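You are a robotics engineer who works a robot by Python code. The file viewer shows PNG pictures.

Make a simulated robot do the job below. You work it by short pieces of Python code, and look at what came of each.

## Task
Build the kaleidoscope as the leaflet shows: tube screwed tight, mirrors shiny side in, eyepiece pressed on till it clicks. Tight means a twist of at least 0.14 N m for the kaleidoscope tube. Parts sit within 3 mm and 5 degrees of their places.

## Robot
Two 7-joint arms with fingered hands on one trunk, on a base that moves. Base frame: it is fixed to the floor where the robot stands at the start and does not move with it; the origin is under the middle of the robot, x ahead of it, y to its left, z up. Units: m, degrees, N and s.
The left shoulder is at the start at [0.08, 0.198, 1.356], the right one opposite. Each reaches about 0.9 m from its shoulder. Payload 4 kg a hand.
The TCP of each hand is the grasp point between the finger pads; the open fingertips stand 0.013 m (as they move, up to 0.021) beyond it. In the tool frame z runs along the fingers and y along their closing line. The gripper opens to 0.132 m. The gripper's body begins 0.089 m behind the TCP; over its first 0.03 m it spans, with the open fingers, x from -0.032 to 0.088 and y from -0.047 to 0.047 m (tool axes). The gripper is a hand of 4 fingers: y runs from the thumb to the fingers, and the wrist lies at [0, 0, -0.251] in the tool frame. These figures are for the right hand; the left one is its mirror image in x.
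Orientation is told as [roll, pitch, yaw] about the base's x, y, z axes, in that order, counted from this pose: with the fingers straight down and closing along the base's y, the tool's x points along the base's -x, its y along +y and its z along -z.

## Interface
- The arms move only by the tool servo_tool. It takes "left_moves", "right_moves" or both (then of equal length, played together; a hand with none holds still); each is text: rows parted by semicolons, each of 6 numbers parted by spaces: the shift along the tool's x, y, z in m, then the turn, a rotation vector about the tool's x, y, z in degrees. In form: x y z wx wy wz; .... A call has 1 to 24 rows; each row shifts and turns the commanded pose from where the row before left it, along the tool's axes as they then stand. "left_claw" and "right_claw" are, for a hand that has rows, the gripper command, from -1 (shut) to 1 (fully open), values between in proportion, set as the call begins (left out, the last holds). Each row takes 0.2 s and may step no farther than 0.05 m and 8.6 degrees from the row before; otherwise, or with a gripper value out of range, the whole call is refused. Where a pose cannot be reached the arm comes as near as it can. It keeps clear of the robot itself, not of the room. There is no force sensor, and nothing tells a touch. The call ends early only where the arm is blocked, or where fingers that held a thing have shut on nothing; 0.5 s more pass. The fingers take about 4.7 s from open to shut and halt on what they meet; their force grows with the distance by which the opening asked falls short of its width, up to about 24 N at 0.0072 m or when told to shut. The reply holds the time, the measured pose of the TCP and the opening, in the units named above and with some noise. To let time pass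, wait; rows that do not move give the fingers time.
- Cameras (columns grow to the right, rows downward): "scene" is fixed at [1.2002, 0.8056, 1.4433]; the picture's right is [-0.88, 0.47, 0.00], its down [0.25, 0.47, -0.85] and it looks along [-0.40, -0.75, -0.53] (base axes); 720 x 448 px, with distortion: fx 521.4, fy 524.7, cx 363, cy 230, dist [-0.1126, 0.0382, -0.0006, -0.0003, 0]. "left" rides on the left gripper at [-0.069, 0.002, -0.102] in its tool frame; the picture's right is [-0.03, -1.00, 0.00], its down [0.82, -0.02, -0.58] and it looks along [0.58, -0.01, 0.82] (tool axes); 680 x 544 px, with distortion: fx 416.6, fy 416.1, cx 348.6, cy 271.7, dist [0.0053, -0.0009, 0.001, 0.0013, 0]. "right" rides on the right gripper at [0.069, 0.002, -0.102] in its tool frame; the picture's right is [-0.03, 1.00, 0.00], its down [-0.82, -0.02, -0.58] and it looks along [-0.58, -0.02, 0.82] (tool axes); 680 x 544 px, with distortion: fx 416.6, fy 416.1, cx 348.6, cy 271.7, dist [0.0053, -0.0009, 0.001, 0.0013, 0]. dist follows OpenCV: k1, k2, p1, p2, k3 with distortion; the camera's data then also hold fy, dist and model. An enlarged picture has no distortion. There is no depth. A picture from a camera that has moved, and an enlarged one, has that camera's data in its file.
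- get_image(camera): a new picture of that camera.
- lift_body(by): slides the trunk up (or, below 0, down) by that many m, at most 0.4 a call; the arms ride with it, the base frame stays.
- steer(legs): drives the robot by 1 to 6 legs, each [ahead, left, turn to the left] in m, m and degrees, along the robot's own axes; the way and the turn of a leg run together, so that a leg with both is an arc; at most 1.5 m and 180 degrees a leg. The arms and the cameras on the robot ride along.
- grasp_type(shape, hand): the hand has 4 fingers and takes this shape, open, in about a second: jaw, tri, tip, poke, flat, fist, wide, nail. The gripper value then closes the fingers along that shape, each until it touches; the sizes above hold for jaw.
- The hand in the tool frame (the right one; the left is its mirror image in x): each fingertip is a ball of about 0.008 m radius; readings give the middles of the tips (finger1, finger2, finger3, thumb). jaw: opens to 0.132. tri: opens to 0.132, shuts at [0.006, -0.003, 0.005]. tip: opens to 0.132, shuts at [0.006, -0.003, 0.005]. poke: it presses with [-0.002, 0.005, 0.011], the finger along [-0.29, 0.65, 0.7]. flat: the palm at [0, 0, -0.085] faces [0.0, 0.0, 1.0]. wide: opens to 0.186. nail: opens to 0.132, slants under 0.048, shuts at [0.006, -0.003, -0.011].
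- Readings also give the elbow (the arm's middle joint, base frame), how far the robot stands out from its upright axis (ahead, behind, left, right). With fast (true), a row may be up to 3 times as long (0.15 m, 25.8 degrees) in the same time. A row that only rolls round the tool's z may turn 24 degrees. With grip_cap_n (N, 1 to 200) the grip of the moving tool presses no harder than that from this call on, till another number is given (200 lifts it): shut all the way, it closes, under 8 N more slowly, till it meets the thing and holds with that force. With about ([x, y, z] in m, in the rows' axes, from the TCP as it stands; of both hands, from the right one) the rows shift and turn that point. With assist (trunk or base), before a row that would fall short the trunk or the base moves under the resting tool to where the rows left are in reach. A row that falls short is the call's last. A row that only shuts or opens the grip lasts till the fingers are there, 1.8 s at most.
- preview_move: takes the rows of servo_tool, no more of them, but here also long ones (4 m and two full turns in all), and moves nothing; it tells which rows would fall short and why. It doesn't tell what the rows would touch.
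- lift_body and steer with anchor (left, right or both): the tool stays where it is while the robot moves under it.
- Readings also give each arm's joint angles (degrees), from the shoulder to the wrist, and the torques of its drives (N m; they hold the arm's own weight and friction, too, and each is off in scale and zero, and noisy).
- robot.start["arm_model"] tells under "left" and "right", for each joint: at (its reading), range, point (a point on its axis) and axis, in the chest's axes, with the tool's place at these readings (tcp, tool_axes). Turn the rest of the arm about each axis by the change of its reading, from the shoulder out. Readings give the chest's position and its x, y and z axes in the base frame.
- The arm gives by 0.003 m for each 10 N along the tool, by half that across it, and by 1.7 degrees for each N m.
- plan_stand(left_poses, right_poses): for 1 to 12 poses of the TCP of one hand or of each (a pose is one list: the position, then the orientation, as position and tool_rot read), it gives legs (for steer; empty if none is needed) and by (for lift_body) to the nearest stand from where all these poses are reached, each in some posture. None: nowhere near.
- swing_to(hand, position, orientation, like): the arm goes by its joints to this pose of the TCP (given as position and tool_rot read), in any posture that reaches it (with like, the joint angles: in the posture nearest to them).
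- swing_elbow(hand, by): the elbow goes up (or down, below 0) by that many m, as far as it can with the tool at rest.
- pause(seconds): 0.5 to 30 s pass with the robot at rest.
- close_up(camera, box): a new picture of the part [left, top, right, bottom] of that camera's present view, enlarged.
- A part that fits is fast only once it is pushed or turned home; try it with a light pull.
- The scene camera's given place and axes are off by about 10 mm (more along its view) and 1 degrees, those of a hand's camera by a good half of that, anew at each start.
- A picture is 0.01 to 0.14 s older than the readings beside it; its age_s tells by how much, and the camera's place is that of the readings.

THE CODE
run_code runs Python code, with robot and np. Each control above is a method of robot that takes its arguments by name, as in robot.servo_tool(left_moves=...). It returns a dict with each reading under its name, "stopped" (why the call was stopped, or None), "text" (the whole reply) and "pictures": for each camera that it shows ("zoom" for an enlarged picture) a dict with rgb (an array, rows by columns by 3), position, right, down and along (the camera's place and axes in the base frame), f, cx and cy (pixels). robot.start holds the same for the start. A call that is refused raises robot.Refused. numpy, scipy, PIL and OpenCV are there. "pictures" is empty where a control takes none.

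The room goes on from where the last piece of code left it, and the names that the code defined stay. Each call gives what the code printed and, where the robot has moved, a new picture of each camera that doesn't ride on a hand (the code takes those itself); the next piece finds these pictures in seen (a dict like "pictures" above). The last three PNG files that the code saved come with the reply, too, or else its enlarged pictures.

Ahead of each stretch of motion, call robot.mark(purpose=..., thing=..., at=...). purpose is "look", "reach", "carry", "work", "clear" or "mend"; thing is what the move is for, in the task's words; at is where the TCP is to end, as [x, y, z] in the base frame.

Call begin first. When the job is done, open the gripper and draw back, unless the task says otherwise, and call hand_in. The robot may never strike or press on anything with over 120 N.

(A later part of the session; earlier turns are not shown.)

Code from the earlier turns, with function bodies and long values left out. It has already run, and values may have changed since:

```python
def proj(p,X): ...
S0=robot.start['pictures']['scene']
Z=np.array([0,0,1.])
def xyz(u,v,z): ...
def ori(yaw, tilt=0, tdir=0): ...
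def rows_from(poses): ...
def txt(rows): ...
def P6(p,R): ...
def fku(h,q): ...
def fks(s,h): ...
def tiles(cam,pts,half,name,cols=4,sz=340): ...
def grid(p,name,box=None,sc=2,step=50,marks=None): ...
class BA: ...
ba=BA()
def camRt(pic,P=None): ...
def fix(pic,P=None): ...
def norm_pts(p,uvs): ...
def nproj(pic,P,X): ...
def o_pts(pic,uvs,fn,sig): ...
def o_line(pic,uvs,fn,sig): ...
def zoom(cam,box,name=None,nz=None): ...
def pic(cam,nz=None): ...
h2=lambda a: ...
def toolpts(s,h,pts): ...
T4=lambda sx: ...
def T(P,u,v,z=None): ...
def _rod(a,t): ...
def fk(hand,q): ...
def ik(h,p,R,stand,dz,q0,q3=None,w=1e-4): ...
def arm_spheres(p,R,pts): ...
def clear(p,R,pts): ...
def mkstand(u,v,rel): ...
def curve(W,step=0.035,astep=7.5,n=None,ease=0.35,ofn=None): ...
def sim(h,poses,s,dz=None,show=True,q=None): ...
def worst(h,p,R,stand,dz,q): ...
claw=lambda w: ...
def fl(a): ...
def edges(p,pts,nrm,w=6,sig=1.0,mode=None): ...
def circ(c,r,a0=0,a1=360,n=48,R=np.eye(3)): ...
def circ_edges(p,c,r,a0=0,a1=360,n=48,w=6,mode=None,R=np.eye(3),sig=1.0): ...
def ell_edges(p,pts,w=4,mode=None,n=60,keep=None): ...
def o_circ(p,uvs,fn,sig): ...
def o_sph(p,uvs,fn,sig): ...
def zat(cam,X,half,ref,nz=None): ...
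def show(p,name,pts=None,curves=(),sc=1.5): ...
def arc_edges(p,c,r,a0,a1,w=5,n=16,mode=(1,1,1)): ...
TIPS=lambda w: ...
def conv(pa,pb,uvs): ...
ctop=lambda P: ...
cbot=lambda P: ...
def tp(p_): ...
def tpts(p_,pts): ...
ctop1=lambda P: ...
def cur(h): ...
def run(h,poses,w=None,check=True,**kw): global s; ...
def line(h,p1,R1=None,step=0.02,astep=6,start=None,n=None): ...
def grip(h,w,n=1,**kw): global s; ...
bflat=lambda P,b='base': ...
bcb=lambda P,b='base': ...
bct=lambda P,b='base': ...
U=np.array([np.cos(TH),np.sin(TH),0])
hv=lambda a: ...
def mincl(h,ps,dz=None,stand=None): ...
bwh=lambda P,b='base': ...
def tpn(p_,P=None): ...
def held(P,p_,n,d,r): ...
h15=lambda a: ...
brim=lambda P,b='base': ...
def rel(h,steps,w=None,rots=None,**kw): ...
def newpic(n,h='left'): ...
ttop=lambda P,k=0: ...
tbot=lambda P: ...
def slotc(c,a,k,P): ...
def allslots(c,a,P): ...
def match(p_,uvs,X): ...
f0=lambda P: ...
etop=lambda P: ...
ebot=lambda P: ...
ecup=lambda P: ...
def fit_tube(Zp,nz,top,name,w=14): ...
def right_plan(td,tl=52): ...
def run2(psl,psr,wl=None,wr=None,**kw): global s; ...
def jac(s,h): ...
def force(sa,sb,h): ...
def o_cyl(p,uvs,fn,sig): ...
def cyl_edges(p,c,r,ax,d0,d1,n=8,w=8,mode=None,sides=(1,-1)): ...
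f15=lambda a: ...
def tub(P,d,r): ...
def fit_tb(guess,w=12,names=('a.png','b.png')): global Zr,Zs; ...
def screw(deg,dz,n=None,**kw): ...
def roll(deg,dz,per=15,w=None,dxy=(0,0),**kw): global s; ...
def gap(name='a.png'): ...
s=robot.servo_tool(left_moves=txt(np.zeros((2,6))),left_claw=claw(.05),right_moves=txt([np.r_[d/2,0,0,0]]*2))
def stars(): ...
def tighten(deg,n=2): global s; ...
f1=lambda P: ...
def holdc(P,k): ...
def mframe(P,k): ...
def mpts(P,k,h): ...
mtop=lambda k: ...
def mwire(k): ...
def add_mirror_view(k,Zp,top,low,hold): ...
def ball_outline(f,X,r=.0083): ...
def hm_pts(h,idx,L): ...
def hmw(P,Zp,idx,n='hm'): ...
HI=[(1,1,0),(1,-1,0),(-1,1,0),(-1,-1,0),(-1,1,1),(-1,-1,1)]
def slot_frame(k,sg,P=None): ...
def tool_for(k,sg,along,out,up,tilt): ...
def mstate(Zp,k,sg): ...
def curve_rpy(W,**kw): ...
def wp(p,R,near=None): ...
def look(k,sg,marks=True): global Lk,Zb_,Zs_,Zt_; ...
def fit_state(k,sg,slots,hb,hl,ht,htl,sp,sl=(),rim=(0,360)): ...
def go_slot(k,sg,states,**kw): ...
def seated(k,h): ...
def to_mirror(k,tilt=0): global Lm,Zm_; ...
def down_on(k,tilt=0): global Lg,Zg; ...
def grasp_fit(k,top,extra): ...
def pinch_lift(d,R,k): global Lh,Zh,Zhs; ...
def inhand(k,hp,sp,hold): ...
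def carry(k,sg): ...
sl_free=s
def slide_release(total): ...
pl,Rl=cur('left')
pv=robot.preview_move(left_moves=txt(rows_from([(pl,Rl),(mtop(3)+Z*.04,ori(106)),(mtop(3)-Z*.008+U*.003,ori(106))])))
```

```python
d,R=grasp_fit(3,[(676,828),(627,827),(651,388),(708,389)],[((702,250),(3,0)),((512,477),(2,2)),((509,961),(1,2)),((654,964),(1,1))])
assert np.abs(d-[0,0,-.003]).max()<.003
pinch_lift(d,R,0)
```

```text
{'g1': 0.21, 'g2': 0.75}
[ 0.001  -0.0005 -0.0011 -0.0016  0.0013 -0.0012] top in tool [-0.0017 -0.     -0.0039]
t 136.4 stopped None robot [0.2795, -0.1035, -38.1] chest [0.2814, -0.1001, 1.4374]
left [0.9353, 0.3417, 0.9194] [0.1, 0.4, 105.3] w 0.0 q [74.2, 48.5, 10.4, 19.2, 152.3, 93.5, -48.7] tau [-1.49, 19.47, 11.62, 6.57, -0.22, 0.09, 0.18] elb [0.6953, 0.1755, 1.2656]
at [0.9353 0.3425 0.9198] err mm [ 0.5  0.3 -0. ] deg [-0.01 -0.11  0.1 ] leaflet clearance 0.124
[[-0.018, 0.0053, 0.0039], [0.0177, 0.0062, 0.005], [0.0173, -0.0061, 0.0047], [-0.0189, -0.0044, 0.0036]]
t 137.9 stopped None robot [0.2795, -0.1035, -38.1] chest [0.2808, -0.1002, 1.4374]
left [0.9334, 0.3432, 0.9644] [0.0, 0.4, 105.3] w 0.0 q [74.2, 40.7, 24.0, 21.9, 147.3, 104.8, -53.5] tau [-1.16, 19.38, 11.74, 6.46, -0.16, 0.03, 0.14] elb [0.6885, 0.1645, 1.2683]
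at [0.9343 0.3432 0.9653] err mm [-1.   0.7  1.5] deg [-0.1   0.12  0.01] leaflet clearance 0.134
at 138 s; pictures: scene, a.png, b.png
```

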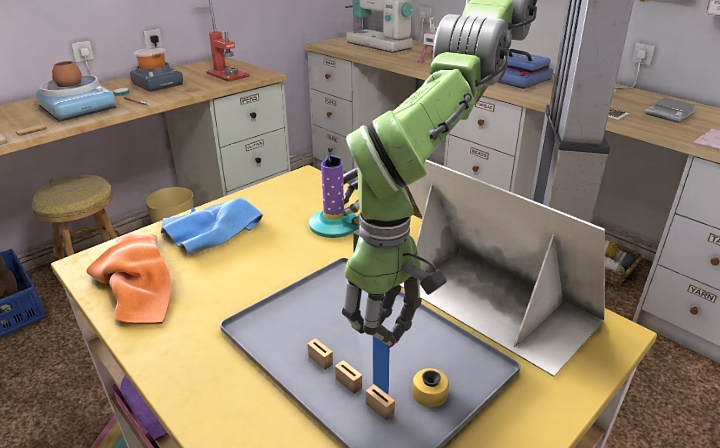

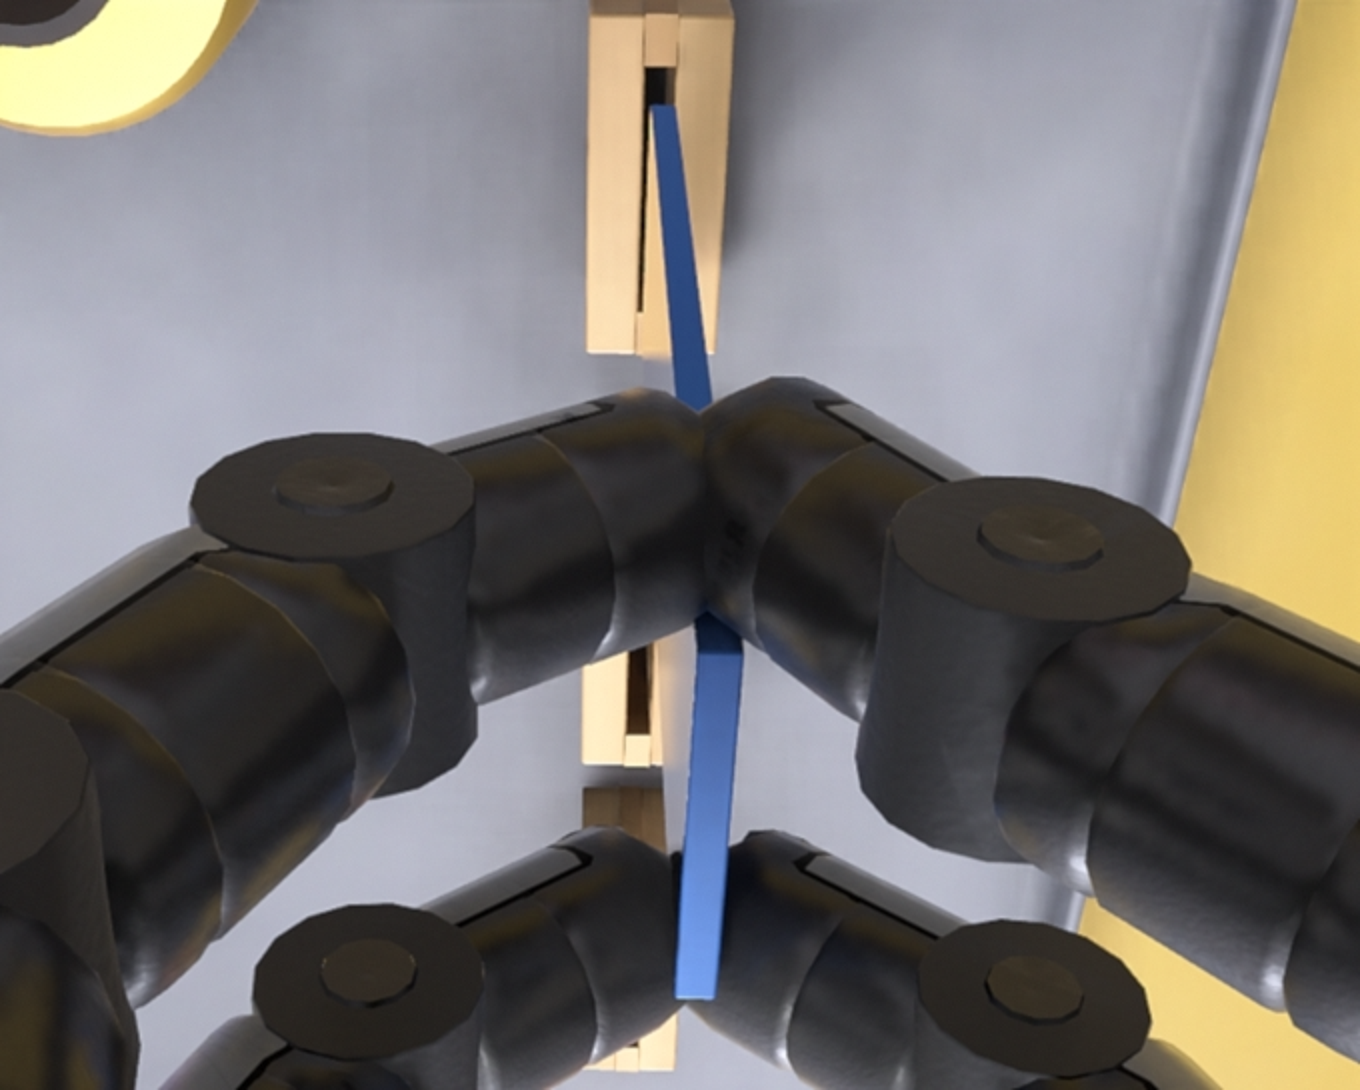

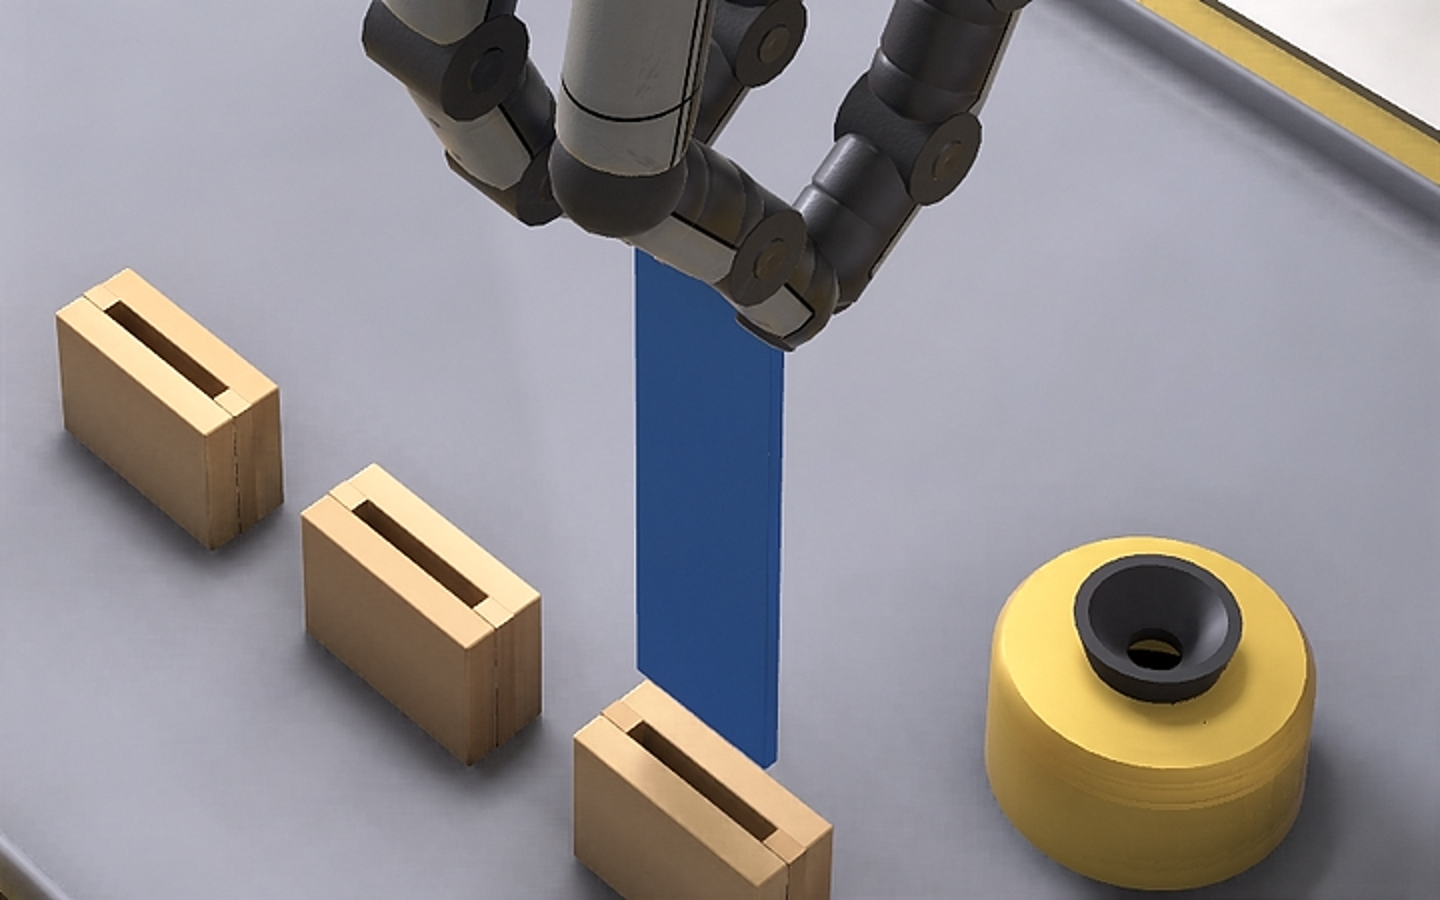

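```python
def inhand(k,hp,sp,hold):
    ba.par('hm',[0,0,-.003,0,0,0],[.003]*3+[.04]*3,force=True)
    ba.obs['k1']=o_pts(Zh,h2(hp),lambda P:hmw(P,Zh,HI),.6)
    ba.obs['k2']=o_pts(Zhs,h2(sp),lambda P:hmw(P,Zh,[(1,-1,1),(-1,-1,1),(-1,1,1),(-1,1,0)][:len(sp)]),.6)
    ba.obs['k3']=o_pts(Zh,h2(hold),lambda P:holdc(P,k)[:3],.8)
    ba.solve(['hm',Zh['nz']],['k1','k2','k3']); print(ba.P['hm'][:3].round(4),np.degrees(ba.P['hm'][3:]).round(2))
inhand(3,[(676,998),(717,999),(695,651),(743,653),(651,105),(675,105)],[(637,669),(765,770),(777,761)],[(714,355),(735,15),(589,13)])
s=robot.pause(seconds=1.0); print(s['left_fingertips'])
Zx=zat('left',tpts(Lh,[[0,0,.035]]),165,Lh); show(Zx,'a.png',proj(fix(Zh),hmw(ba.P,Zh,HI)),sc=2)
```

```text
{'k1': 0.39, 'k2': 0.58, 'k3': 0.72}
[ 0.0013 -0.0003 -0.0046] [-0.18 -1.24 -0.95]
[[-0.018, 0.0053, 0.0039], [0.0177, 0.0062, 0.005], [0.0173, -0.0061, 0.0047], [-0.0189, -0.0044, 0.0036]]
at 139 s; pictures: scene, a.png
```

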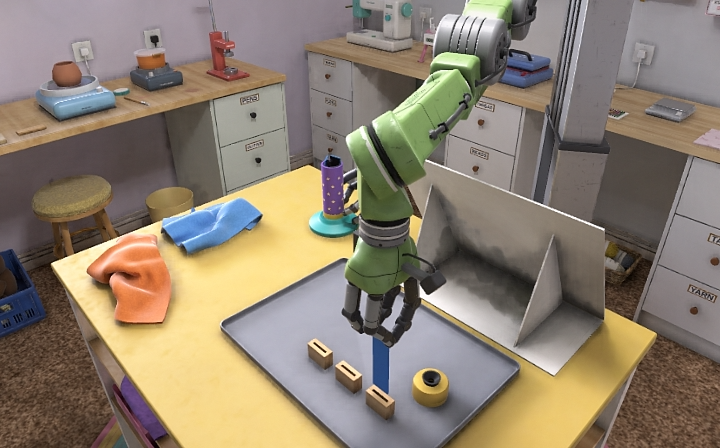

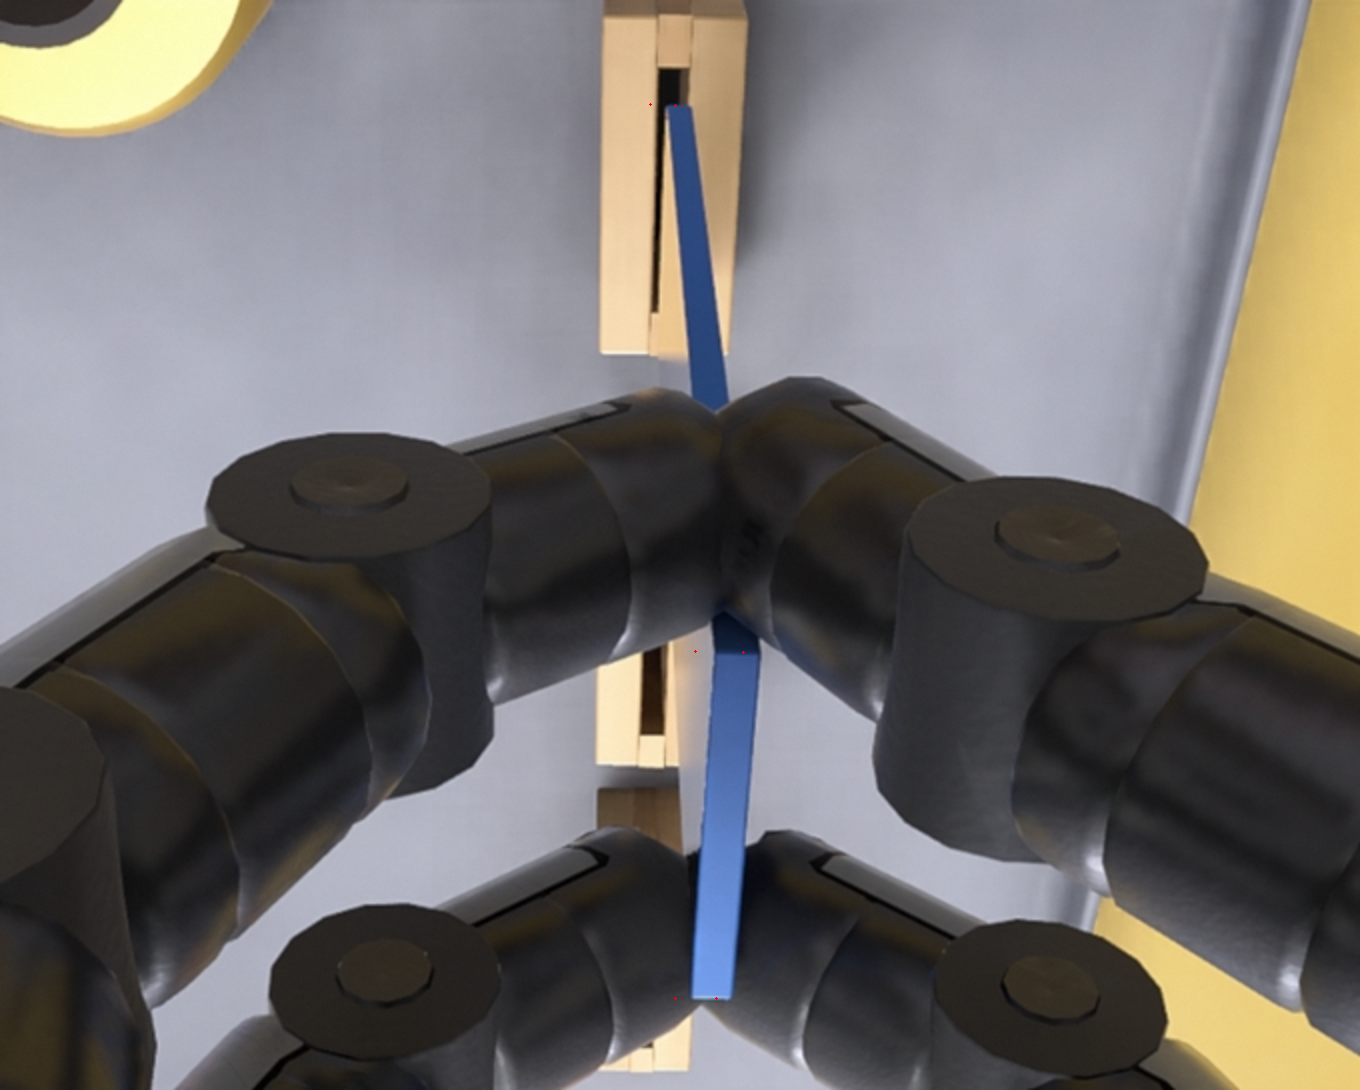

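```python
K,SG=0,-1
def carry(k,sg):
    pt,Rt=tool_for(k,sg,.0105,0,.0175,6); pl,Rl=tpn(Zh); w0=wp(pl,Rl,110); w1=wp(pt,Rt,110); m=lambda a:(np.array(w0)*(1-a)+np.array(w1)*a)[3:]
    W=[w0,[*xyz(.94,-.17,1.055),*m(.35)],[*xyz(.79,-.35,1.115),*m(.78)],wp(pt+Z*.01,Rt,110),w1]
    ps=curve_rpy(W,step=.033); ps[0]=(pl,Rl); assert mincl('left',ps)>.02; run('left',ps)
carry(K,SG); look(K,SG)
```

```text
[0.102 0.087 0.076 0.068 0.062 0.057 0.054 0.052 0.052 0.051 0.051 0.051
 0.053 0.056 0.061 0.068 0.078 0.09  0.103 0.116 0.122] [  5. -43.  88.  74. 115. 150.  53.]
t 143.7 stopped None robot [0.2795, -0.1035, -38.1] chest [0.2781, -0.1013, 1.4352]
left [0.7568, -0.175, 1.0886] [-0.3, 7.1, 172.6] w 0.0 q [4.5, -38.1, 81.8, 78.2, 109.7, 155.5, 48.0] tau [-1.18, 5.71, 11.04, 6.37, -0.14, 0.1, 0.11] elb [0.4944, -0.0177, 1.2027]
at [ 0.7572 -0.1753  1.0882] err mm [-1.5 -1.2 -3.4] deg [0.06 0.18 0.03] leaflet clearance 0.156
at 144 s; pictures: scene, a.png, c.png, b.png
```

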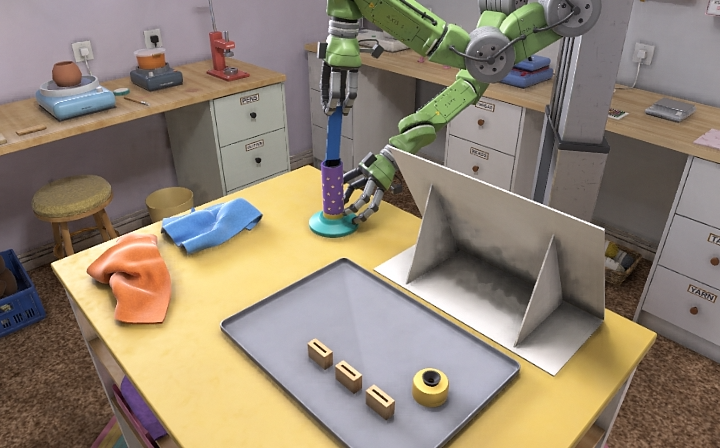

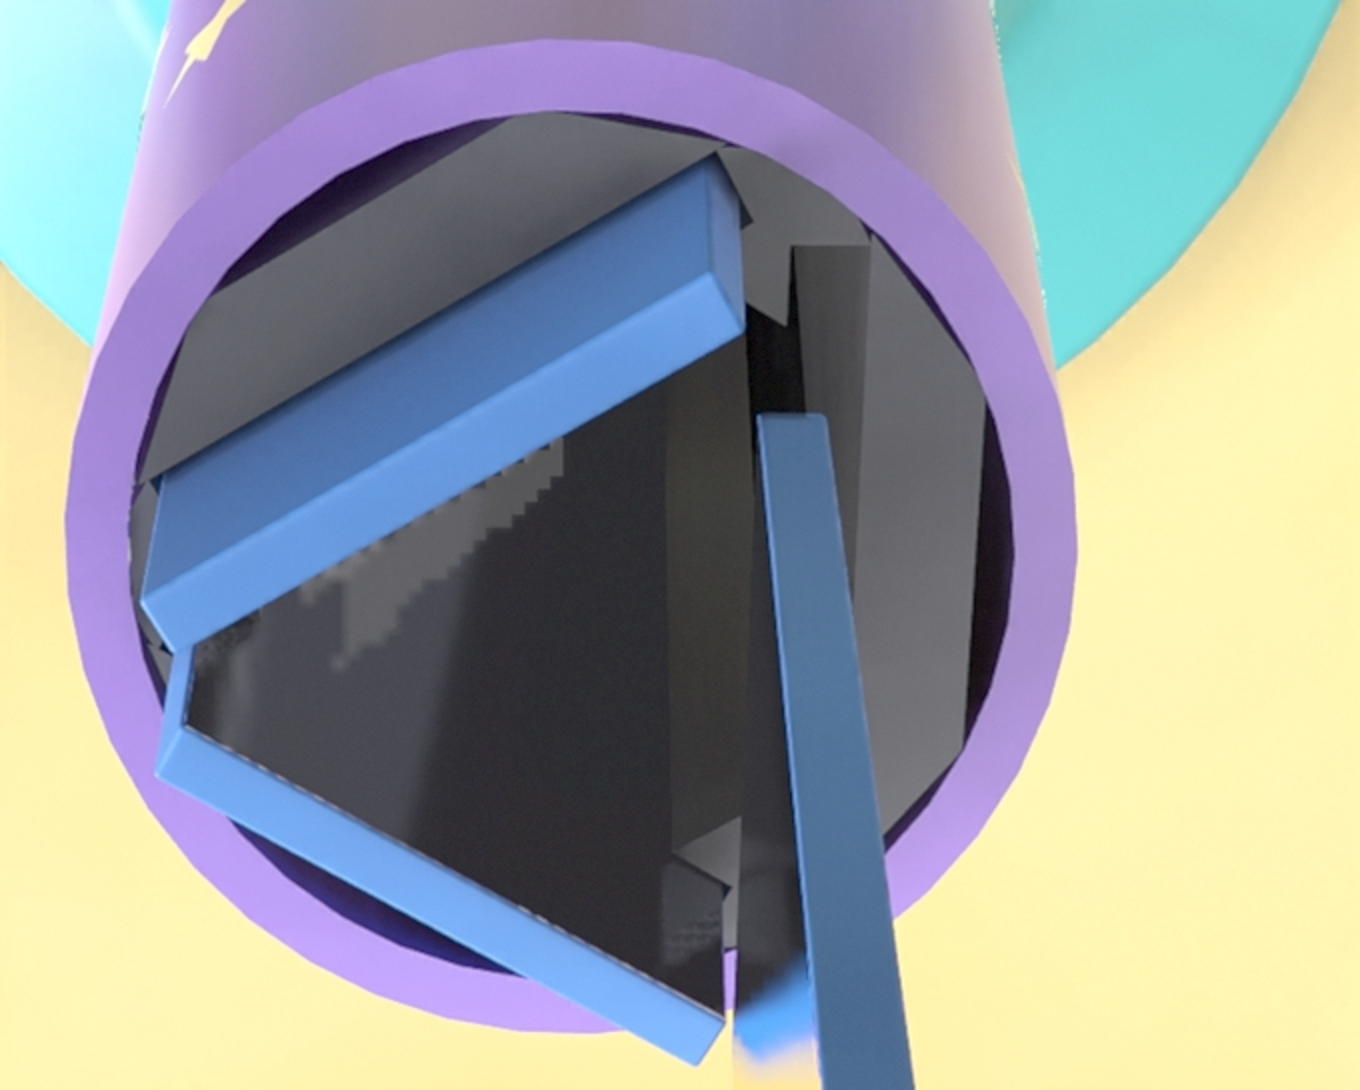

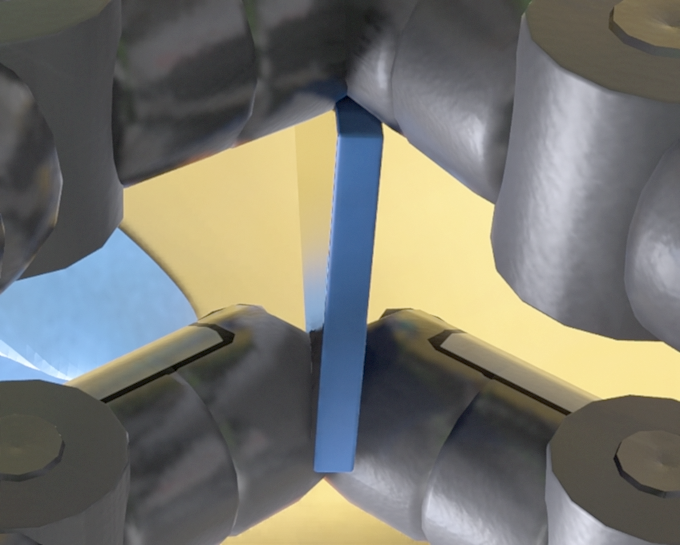

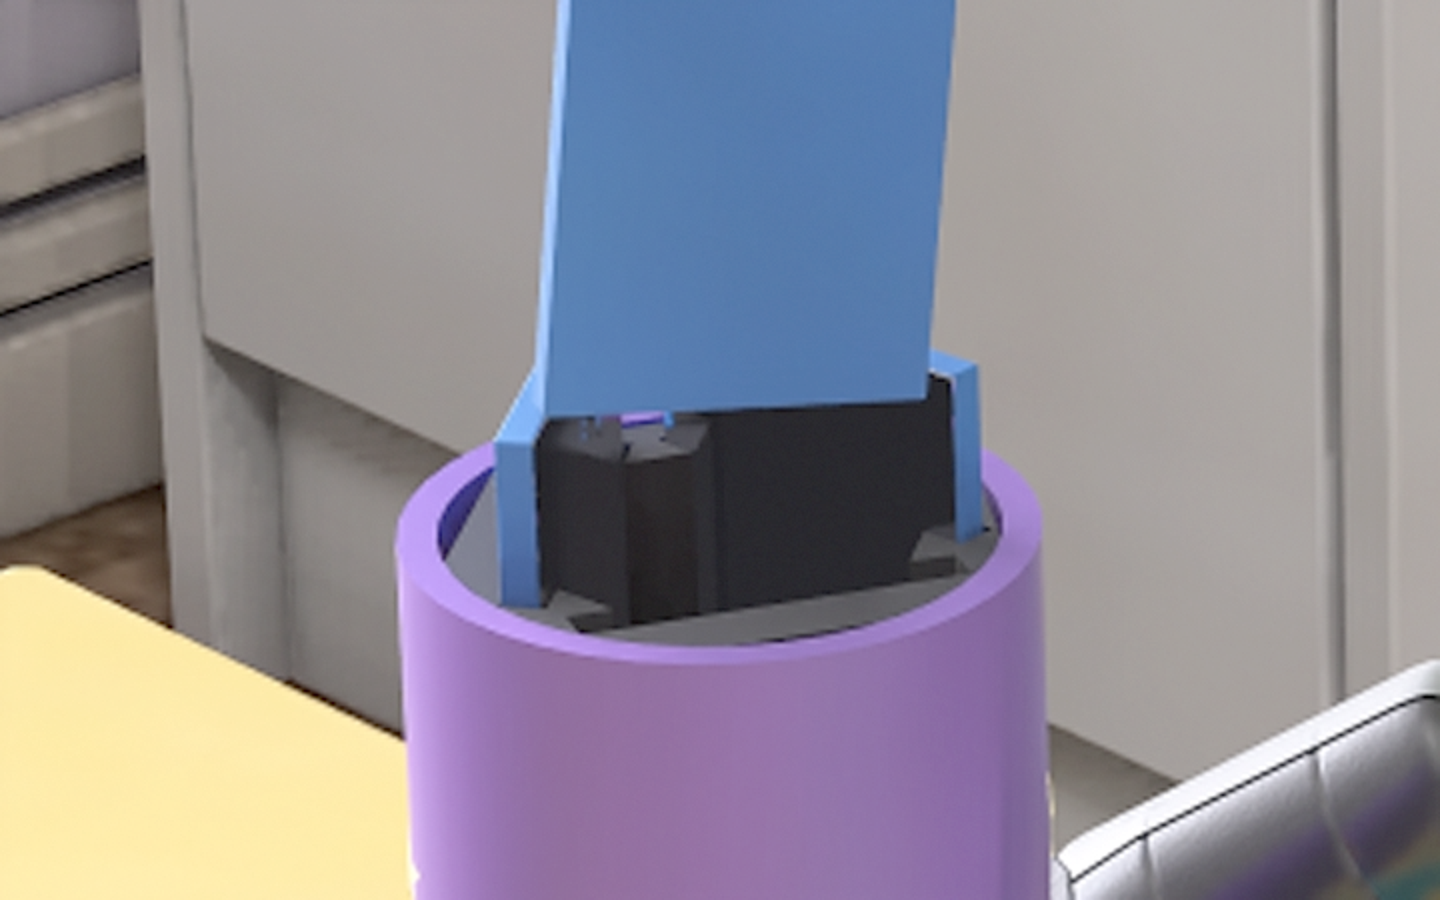

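```python
X=fit_state(K,SG,[(869,246),(792,246),(717,153),(753,221),(150,482),(732,888),(160,645)],
  [((757,412),(-1,1,1)),((826,414),(-1,-1,1))],[((821,1088),(-1,1)),((915,1088),(-1,-1)),((736,980),(1,1)),((741,830),(1,1))][:3],
  [((314,472),(1,1,0)),((354,473),(1,-1,0)),((335,134),(-1,1,0)),((383,136),(-1,-1,0))],[],
  [((927,399),(-1,-1,1)),((545,417),(1,-1,1))],[((955,5),(-1,-1)),((571,5),(1,-1)),((557,5),(1,1))],rim=(10,130))
```

```text
{'q0': 0.19, 'q1': 0.72, 'qp0': 0.86, 'qp1': 0.61, 'qp2': 0.95, 'ql00': 1.05, 'ql01': 0.08, 'ql02': 2.08, 'ql10': 0.22, 'ql11': 0.74, 'ql12': 1.32}
hm [ 0.0013 -0.0004 -0.0048] [-0.3  -1.16 -0.64] top [ 0.7667 -0.1863  0.9586] [83.45] [-0.0003 -0.0004 -0.0001  0.0008 -0.0002  0.0007]
near corner (along,out,up) mm [13.01 -2.02 13.83] far corner [-16.63  -2.18  16.87] tilt in plane 5.99 out of plane 0.06 yaw -0.29
at 144 s; pictures: none, as the robot has not moved
```

```python
sl_free=s
go_slot(K,SG,[(11.8,-.3,13.5,6),(10.8,-.3,10,6),(10.3,-.4,6,6),(10.2,-.5,2.5,6),(10.2,-.5,0,6),(10.2,-.5,-.9,6)])
look(K,SG)
```

```text
t 145.2 stopped None robot [0.2795, -0.1035, -38.1] chest [0.2781, -0.1014, 1.4349]
left [0.7593, -0.1744, 1.0745] [-0.8, 7.1, 172.4] w 0.0 q [4.7, -38.4, 80.8, 77.2, 114.1, 149.9, 52.5] tau [-1.43, 5.81, 10.7, 6.83, -0.25, 0.0, 0.15] elb [0.494, -0.0175, 1.2006]
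at [ 0.7599 -0.1731  1.0743] err mm [0.5 1.2 1.2] deg [ 0.38 -0.19 -0.27] leaflet clearance 0.148
at 145 s; pictures: scene, a.png, c.png, b.png
```

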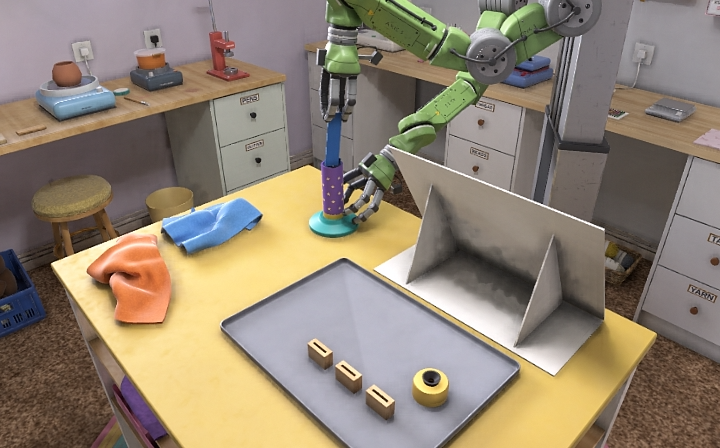

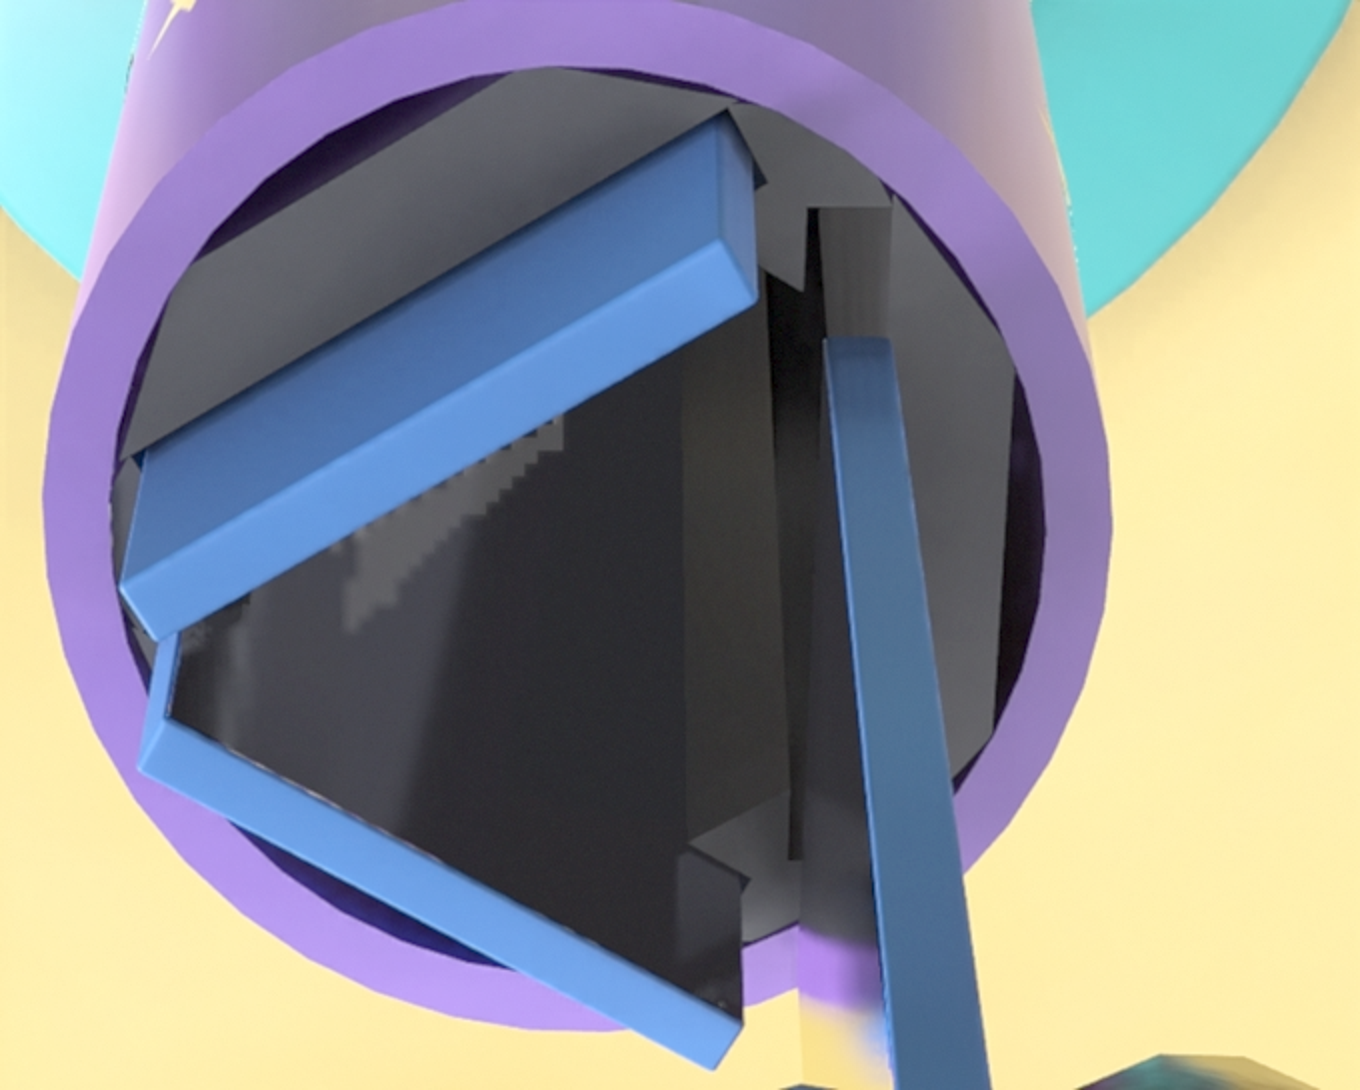

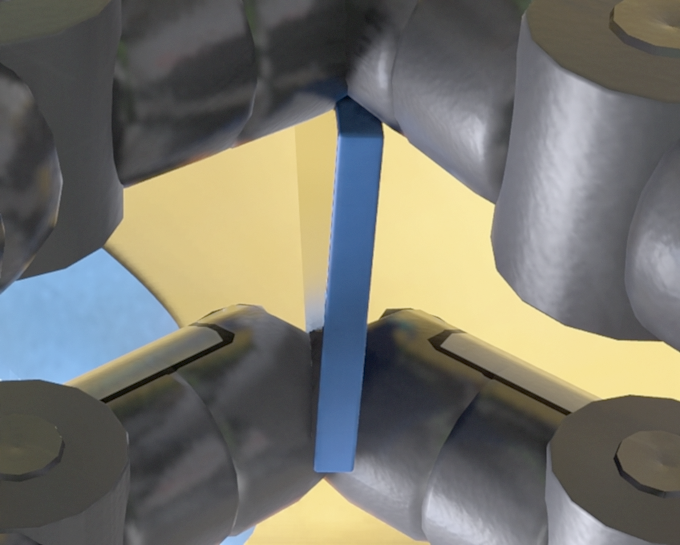

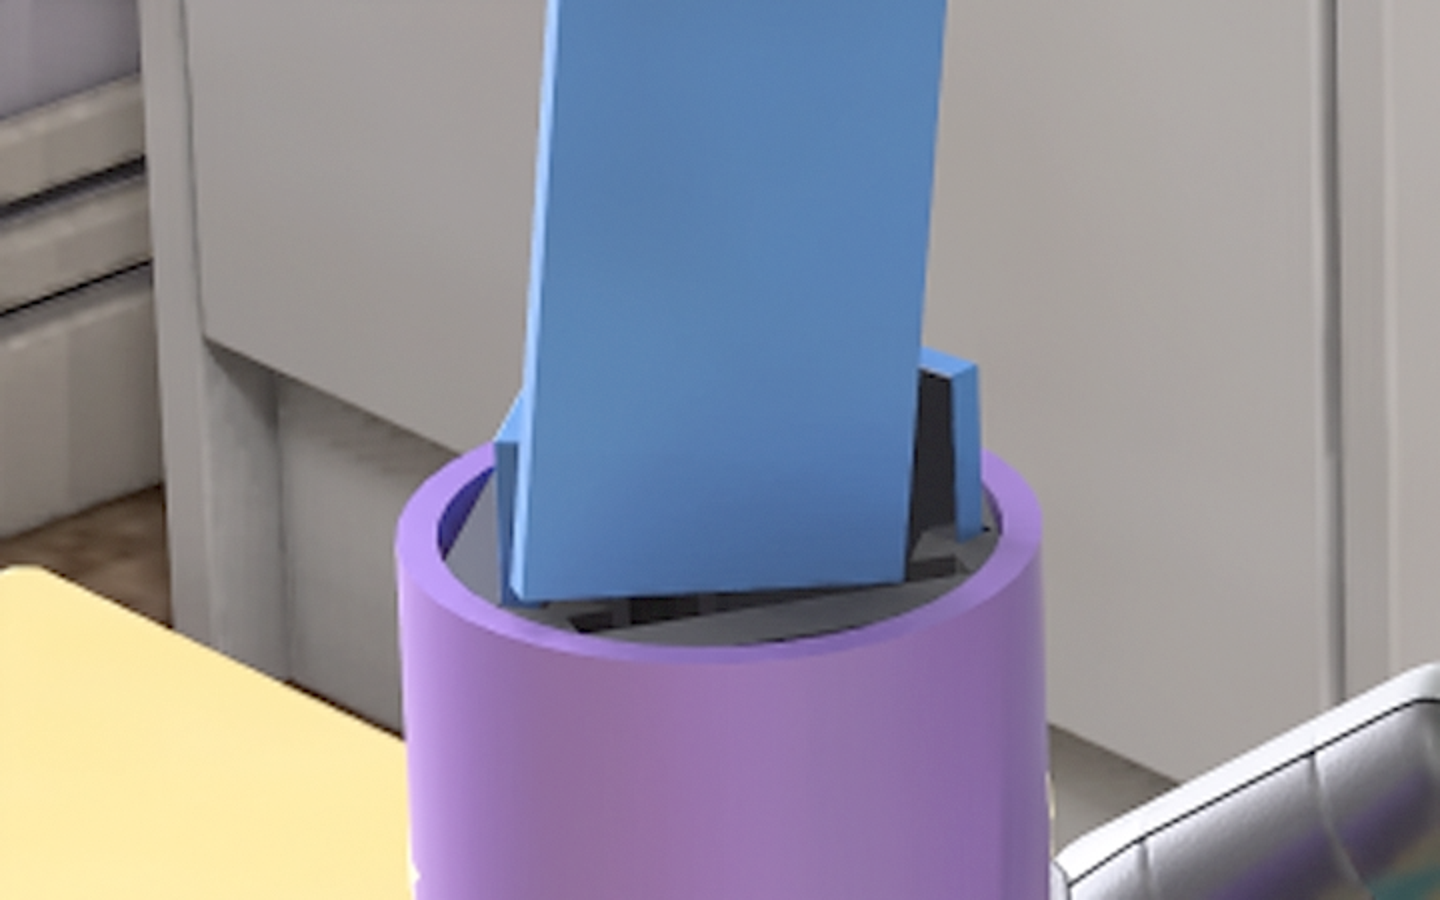

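```python
X=fit_state(K,SG,[(892,207),(807,208),(728,109),(767,181),(130,455),(750,880),(789,859)],
  [((823,338),(-1,1,1)),((892,338),(-1,-1,1))],[((895,1088),(-1,1)),((990,1088),(-1,-1)),((801,1050),(1,1))],
  [((314,472),(1,1,0)),((354,473),(1,-1,0)),((336,134),(-1,1,0)),((384,136),(-1,-1,0))],[],
  [((903,582),(-1,-1,1)),((521,601),(1,-1,1)),((508,587),(1,1,1))],[((946,5),(-1,-1)),((562,5),(1,-1)),((547,5),(1,1))],rim=(10,130))
print(force(sl_free,s,'left'))
```

```text
{'q0': 0.19, 'q1': 0.46, 'qp0': 0.52, 'qp1': 0.63, 'qp2': 1.03, 'ql00': 1.35, 'ql01': 0.89, 'ql02': 0.62, 'ql10': 0.15, 'ql11': 0.28, 'ql12': 1.01}
hm [ 0.0013 -0.0004 -0.0049] [-0.38 -1.11 -0.4 ] top [ 0.7668 -0.1861  0.9588] [83.48] [-0.0007 -0.0001 -0.0002  0.0005 -0.0003  0.0004]
near corner (along,out,up) mm [9.81 0.52 0.27] far corner [-19.81   0.2    3.47] tilt in plane 6.31 out of plane -0.30 yaw -0.61
[0.3 0.2 0.2]
at 145 s; pictures: none, as the robot has not moved
```

```python
go_slot(K,SG,[(10,-.35,.3,6.2),(10.1,-.35,-.6,6.1),(10.2,-.3,-1.4,6)])
look(K,SG)
```

```text
t 146.2 stopped None robot [0.2795, -0.1035, -38.1] chest [0.2781, -0.1013, 1.4349]
left [0.7607, -0.174, 1.0734] [-0.1, 7.2, 173.2] w 0.0 q [5.0, -38.1, 79.6, 78.3, 114.9, 149.5, 53.6] tau [-1.62, 6.27, 10.76, 6.38, -0.21, -0.04, 0.18] elb [0.4918, -0.015, 1.198]
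at [ 0.7591 -0.1744  1.0738] err mm [-0.4 -0.5  1.1] deg [-0.24 -0.16  0.18] leaflet clearance 0.146
at 146 s; pictures: scene, a.png, c.png, b.png
```

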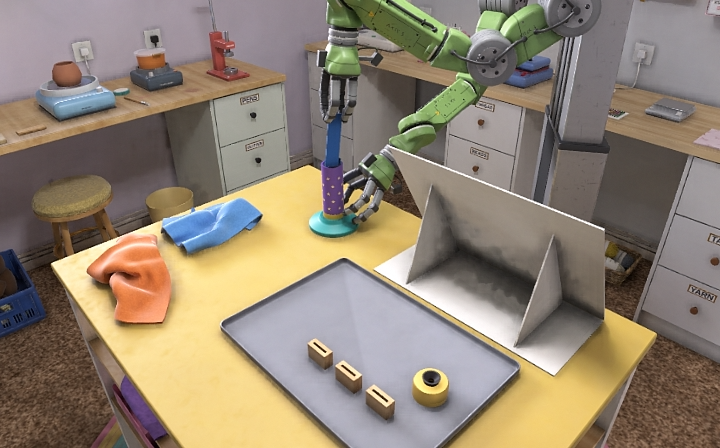

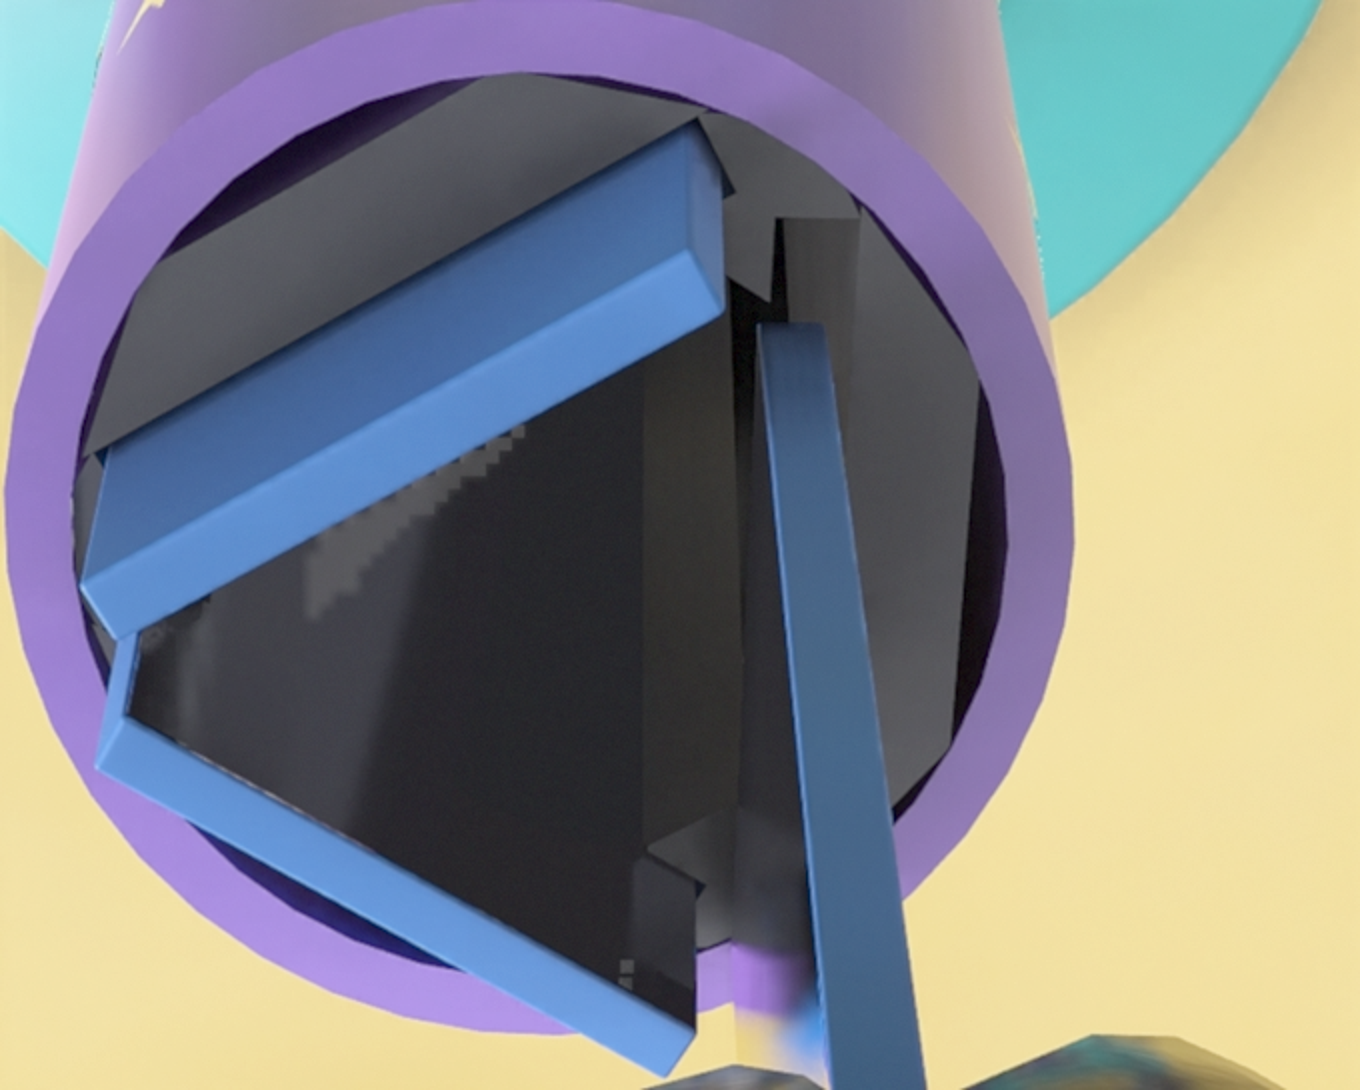

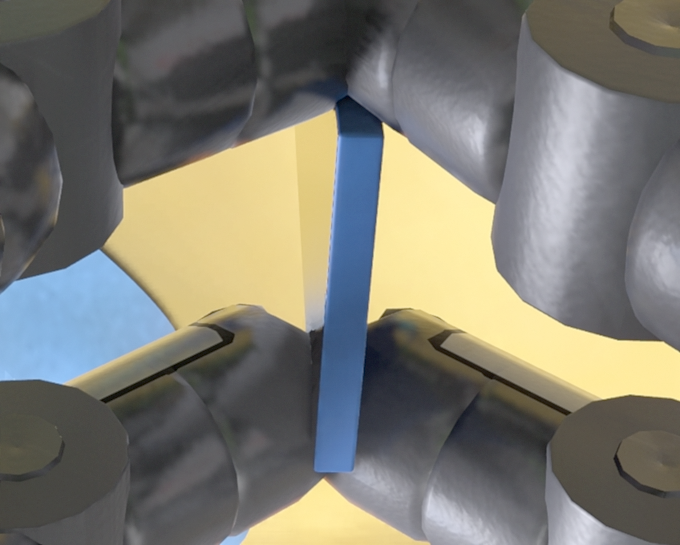

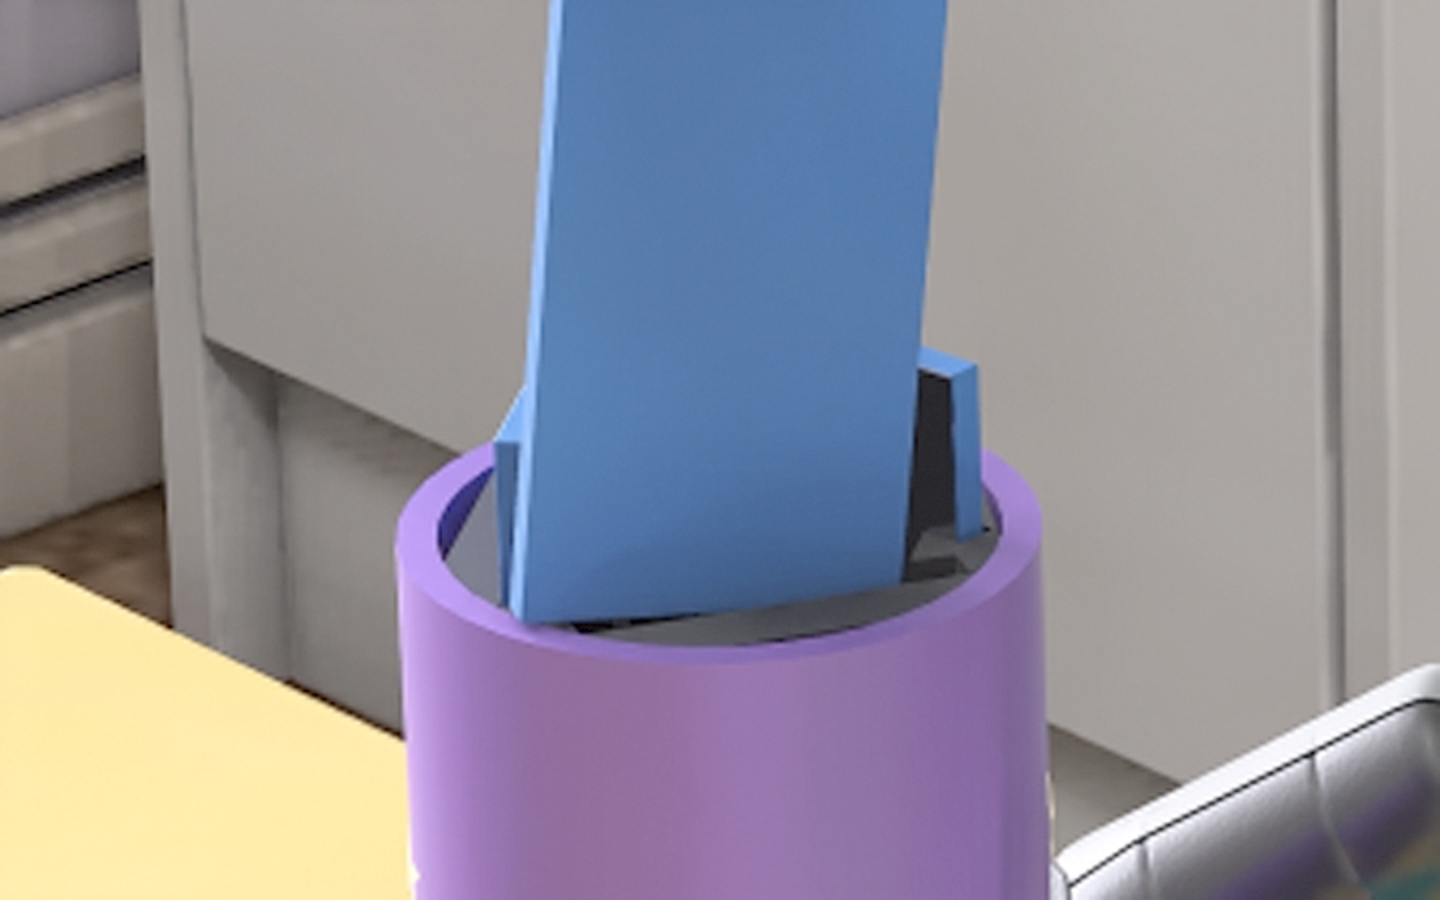

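```python
X=fit_state(K,SG,[(860,219),(776,218),(697,118),(735,191),(93,453),(706,885)],
  [((756,322),(-1,1,1)),((825,323),(-1,-1,1))],[((829,1088),(-1,1)),((924,1088),(-1,-1)),((735,1050),(1,1))],
  [((314,472),(1,1,0)),((354,473),(1,-1,0)),((336,134),(-1,1,0)),((384,136),(-1,-1,0))],[],
  [((521,623),(1,-1,1)),((508,609),(1,1,1))],[((947,5),(-1,-1)),((901,570),(-1,-1)),((563,5),(1,-1)),((549,5),(1,1))],rim=(10,120))
assert -2.8<X[0,2]<-.8 and abs(X[1,1]-X[0,1])<.6
u0=max(X[0,2],-1.7); a0=X[0,0]
go_slot(K,SG,[(a0,.5,u0,6),(a0+.3,.55,u0,6),(13,.55,u0,6),(15.5,.55,u0,5.7),(15.6,.5,-2.6,4.5),(15.5,.4,-4,3),(15.2,.2,-7,1.3),(14.9,0,-12,0)]); print(force(sl_free,s,'left'))
look(K,SG)
```

```text
{'q0': 0.26, 'q1': 0.45, 'qp0': 0.59, 'qp1': 0.66, 'qp2': 0.55, 'ql00': 0.96, 'ql01': 1.37, 'ql02': 0.78, 'ql10': 0.68, 'ql11': 0.85, 'ql12': 0.63, 'ql13': 0.95}
hm [ 0.0013 -0.0004 -0.0048] [-0.4  -1.14 -0.4 ] top [ 0.7668 -0.1863  0.9586] [83.44] [ 0.0001 -0.0009  0.0014  0.0005 -0.      0.0006]
near corner (along,out,up) mm [10.05 -0.9  -1.99] far corner [-19.58  -0.79   1.2 ] tilt in plane 6.28 out of plane 0.20 yaw 0.20
t 148.1 stopped None robot [0.2795, -0.1035, -38.1] chest [0.2785, -0.1014, 1.4349]
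left [0.7682, -0.1745, 1.0637] [-0.6, 1.1, 172.9] w 0.0 q [7.4, -33.2, 82.7, 66.3, 113.7, 154.0, 48.2] tau [-1.77, 6.68, 11.17, 6.84, -0.25, 0.01, 0.2] elb [0.5134, -0.0289, 1.2101]
at [ 0.7679 -0.1743  1.0613] err mm [1.  0.4 0. ] deg [ 0.19  0.12 -0.18] leaflet clearance 0.147
[ 1.2 -0.7  0.3]
at 148 s; pictures: scene, a.png, c.png, b.png
```

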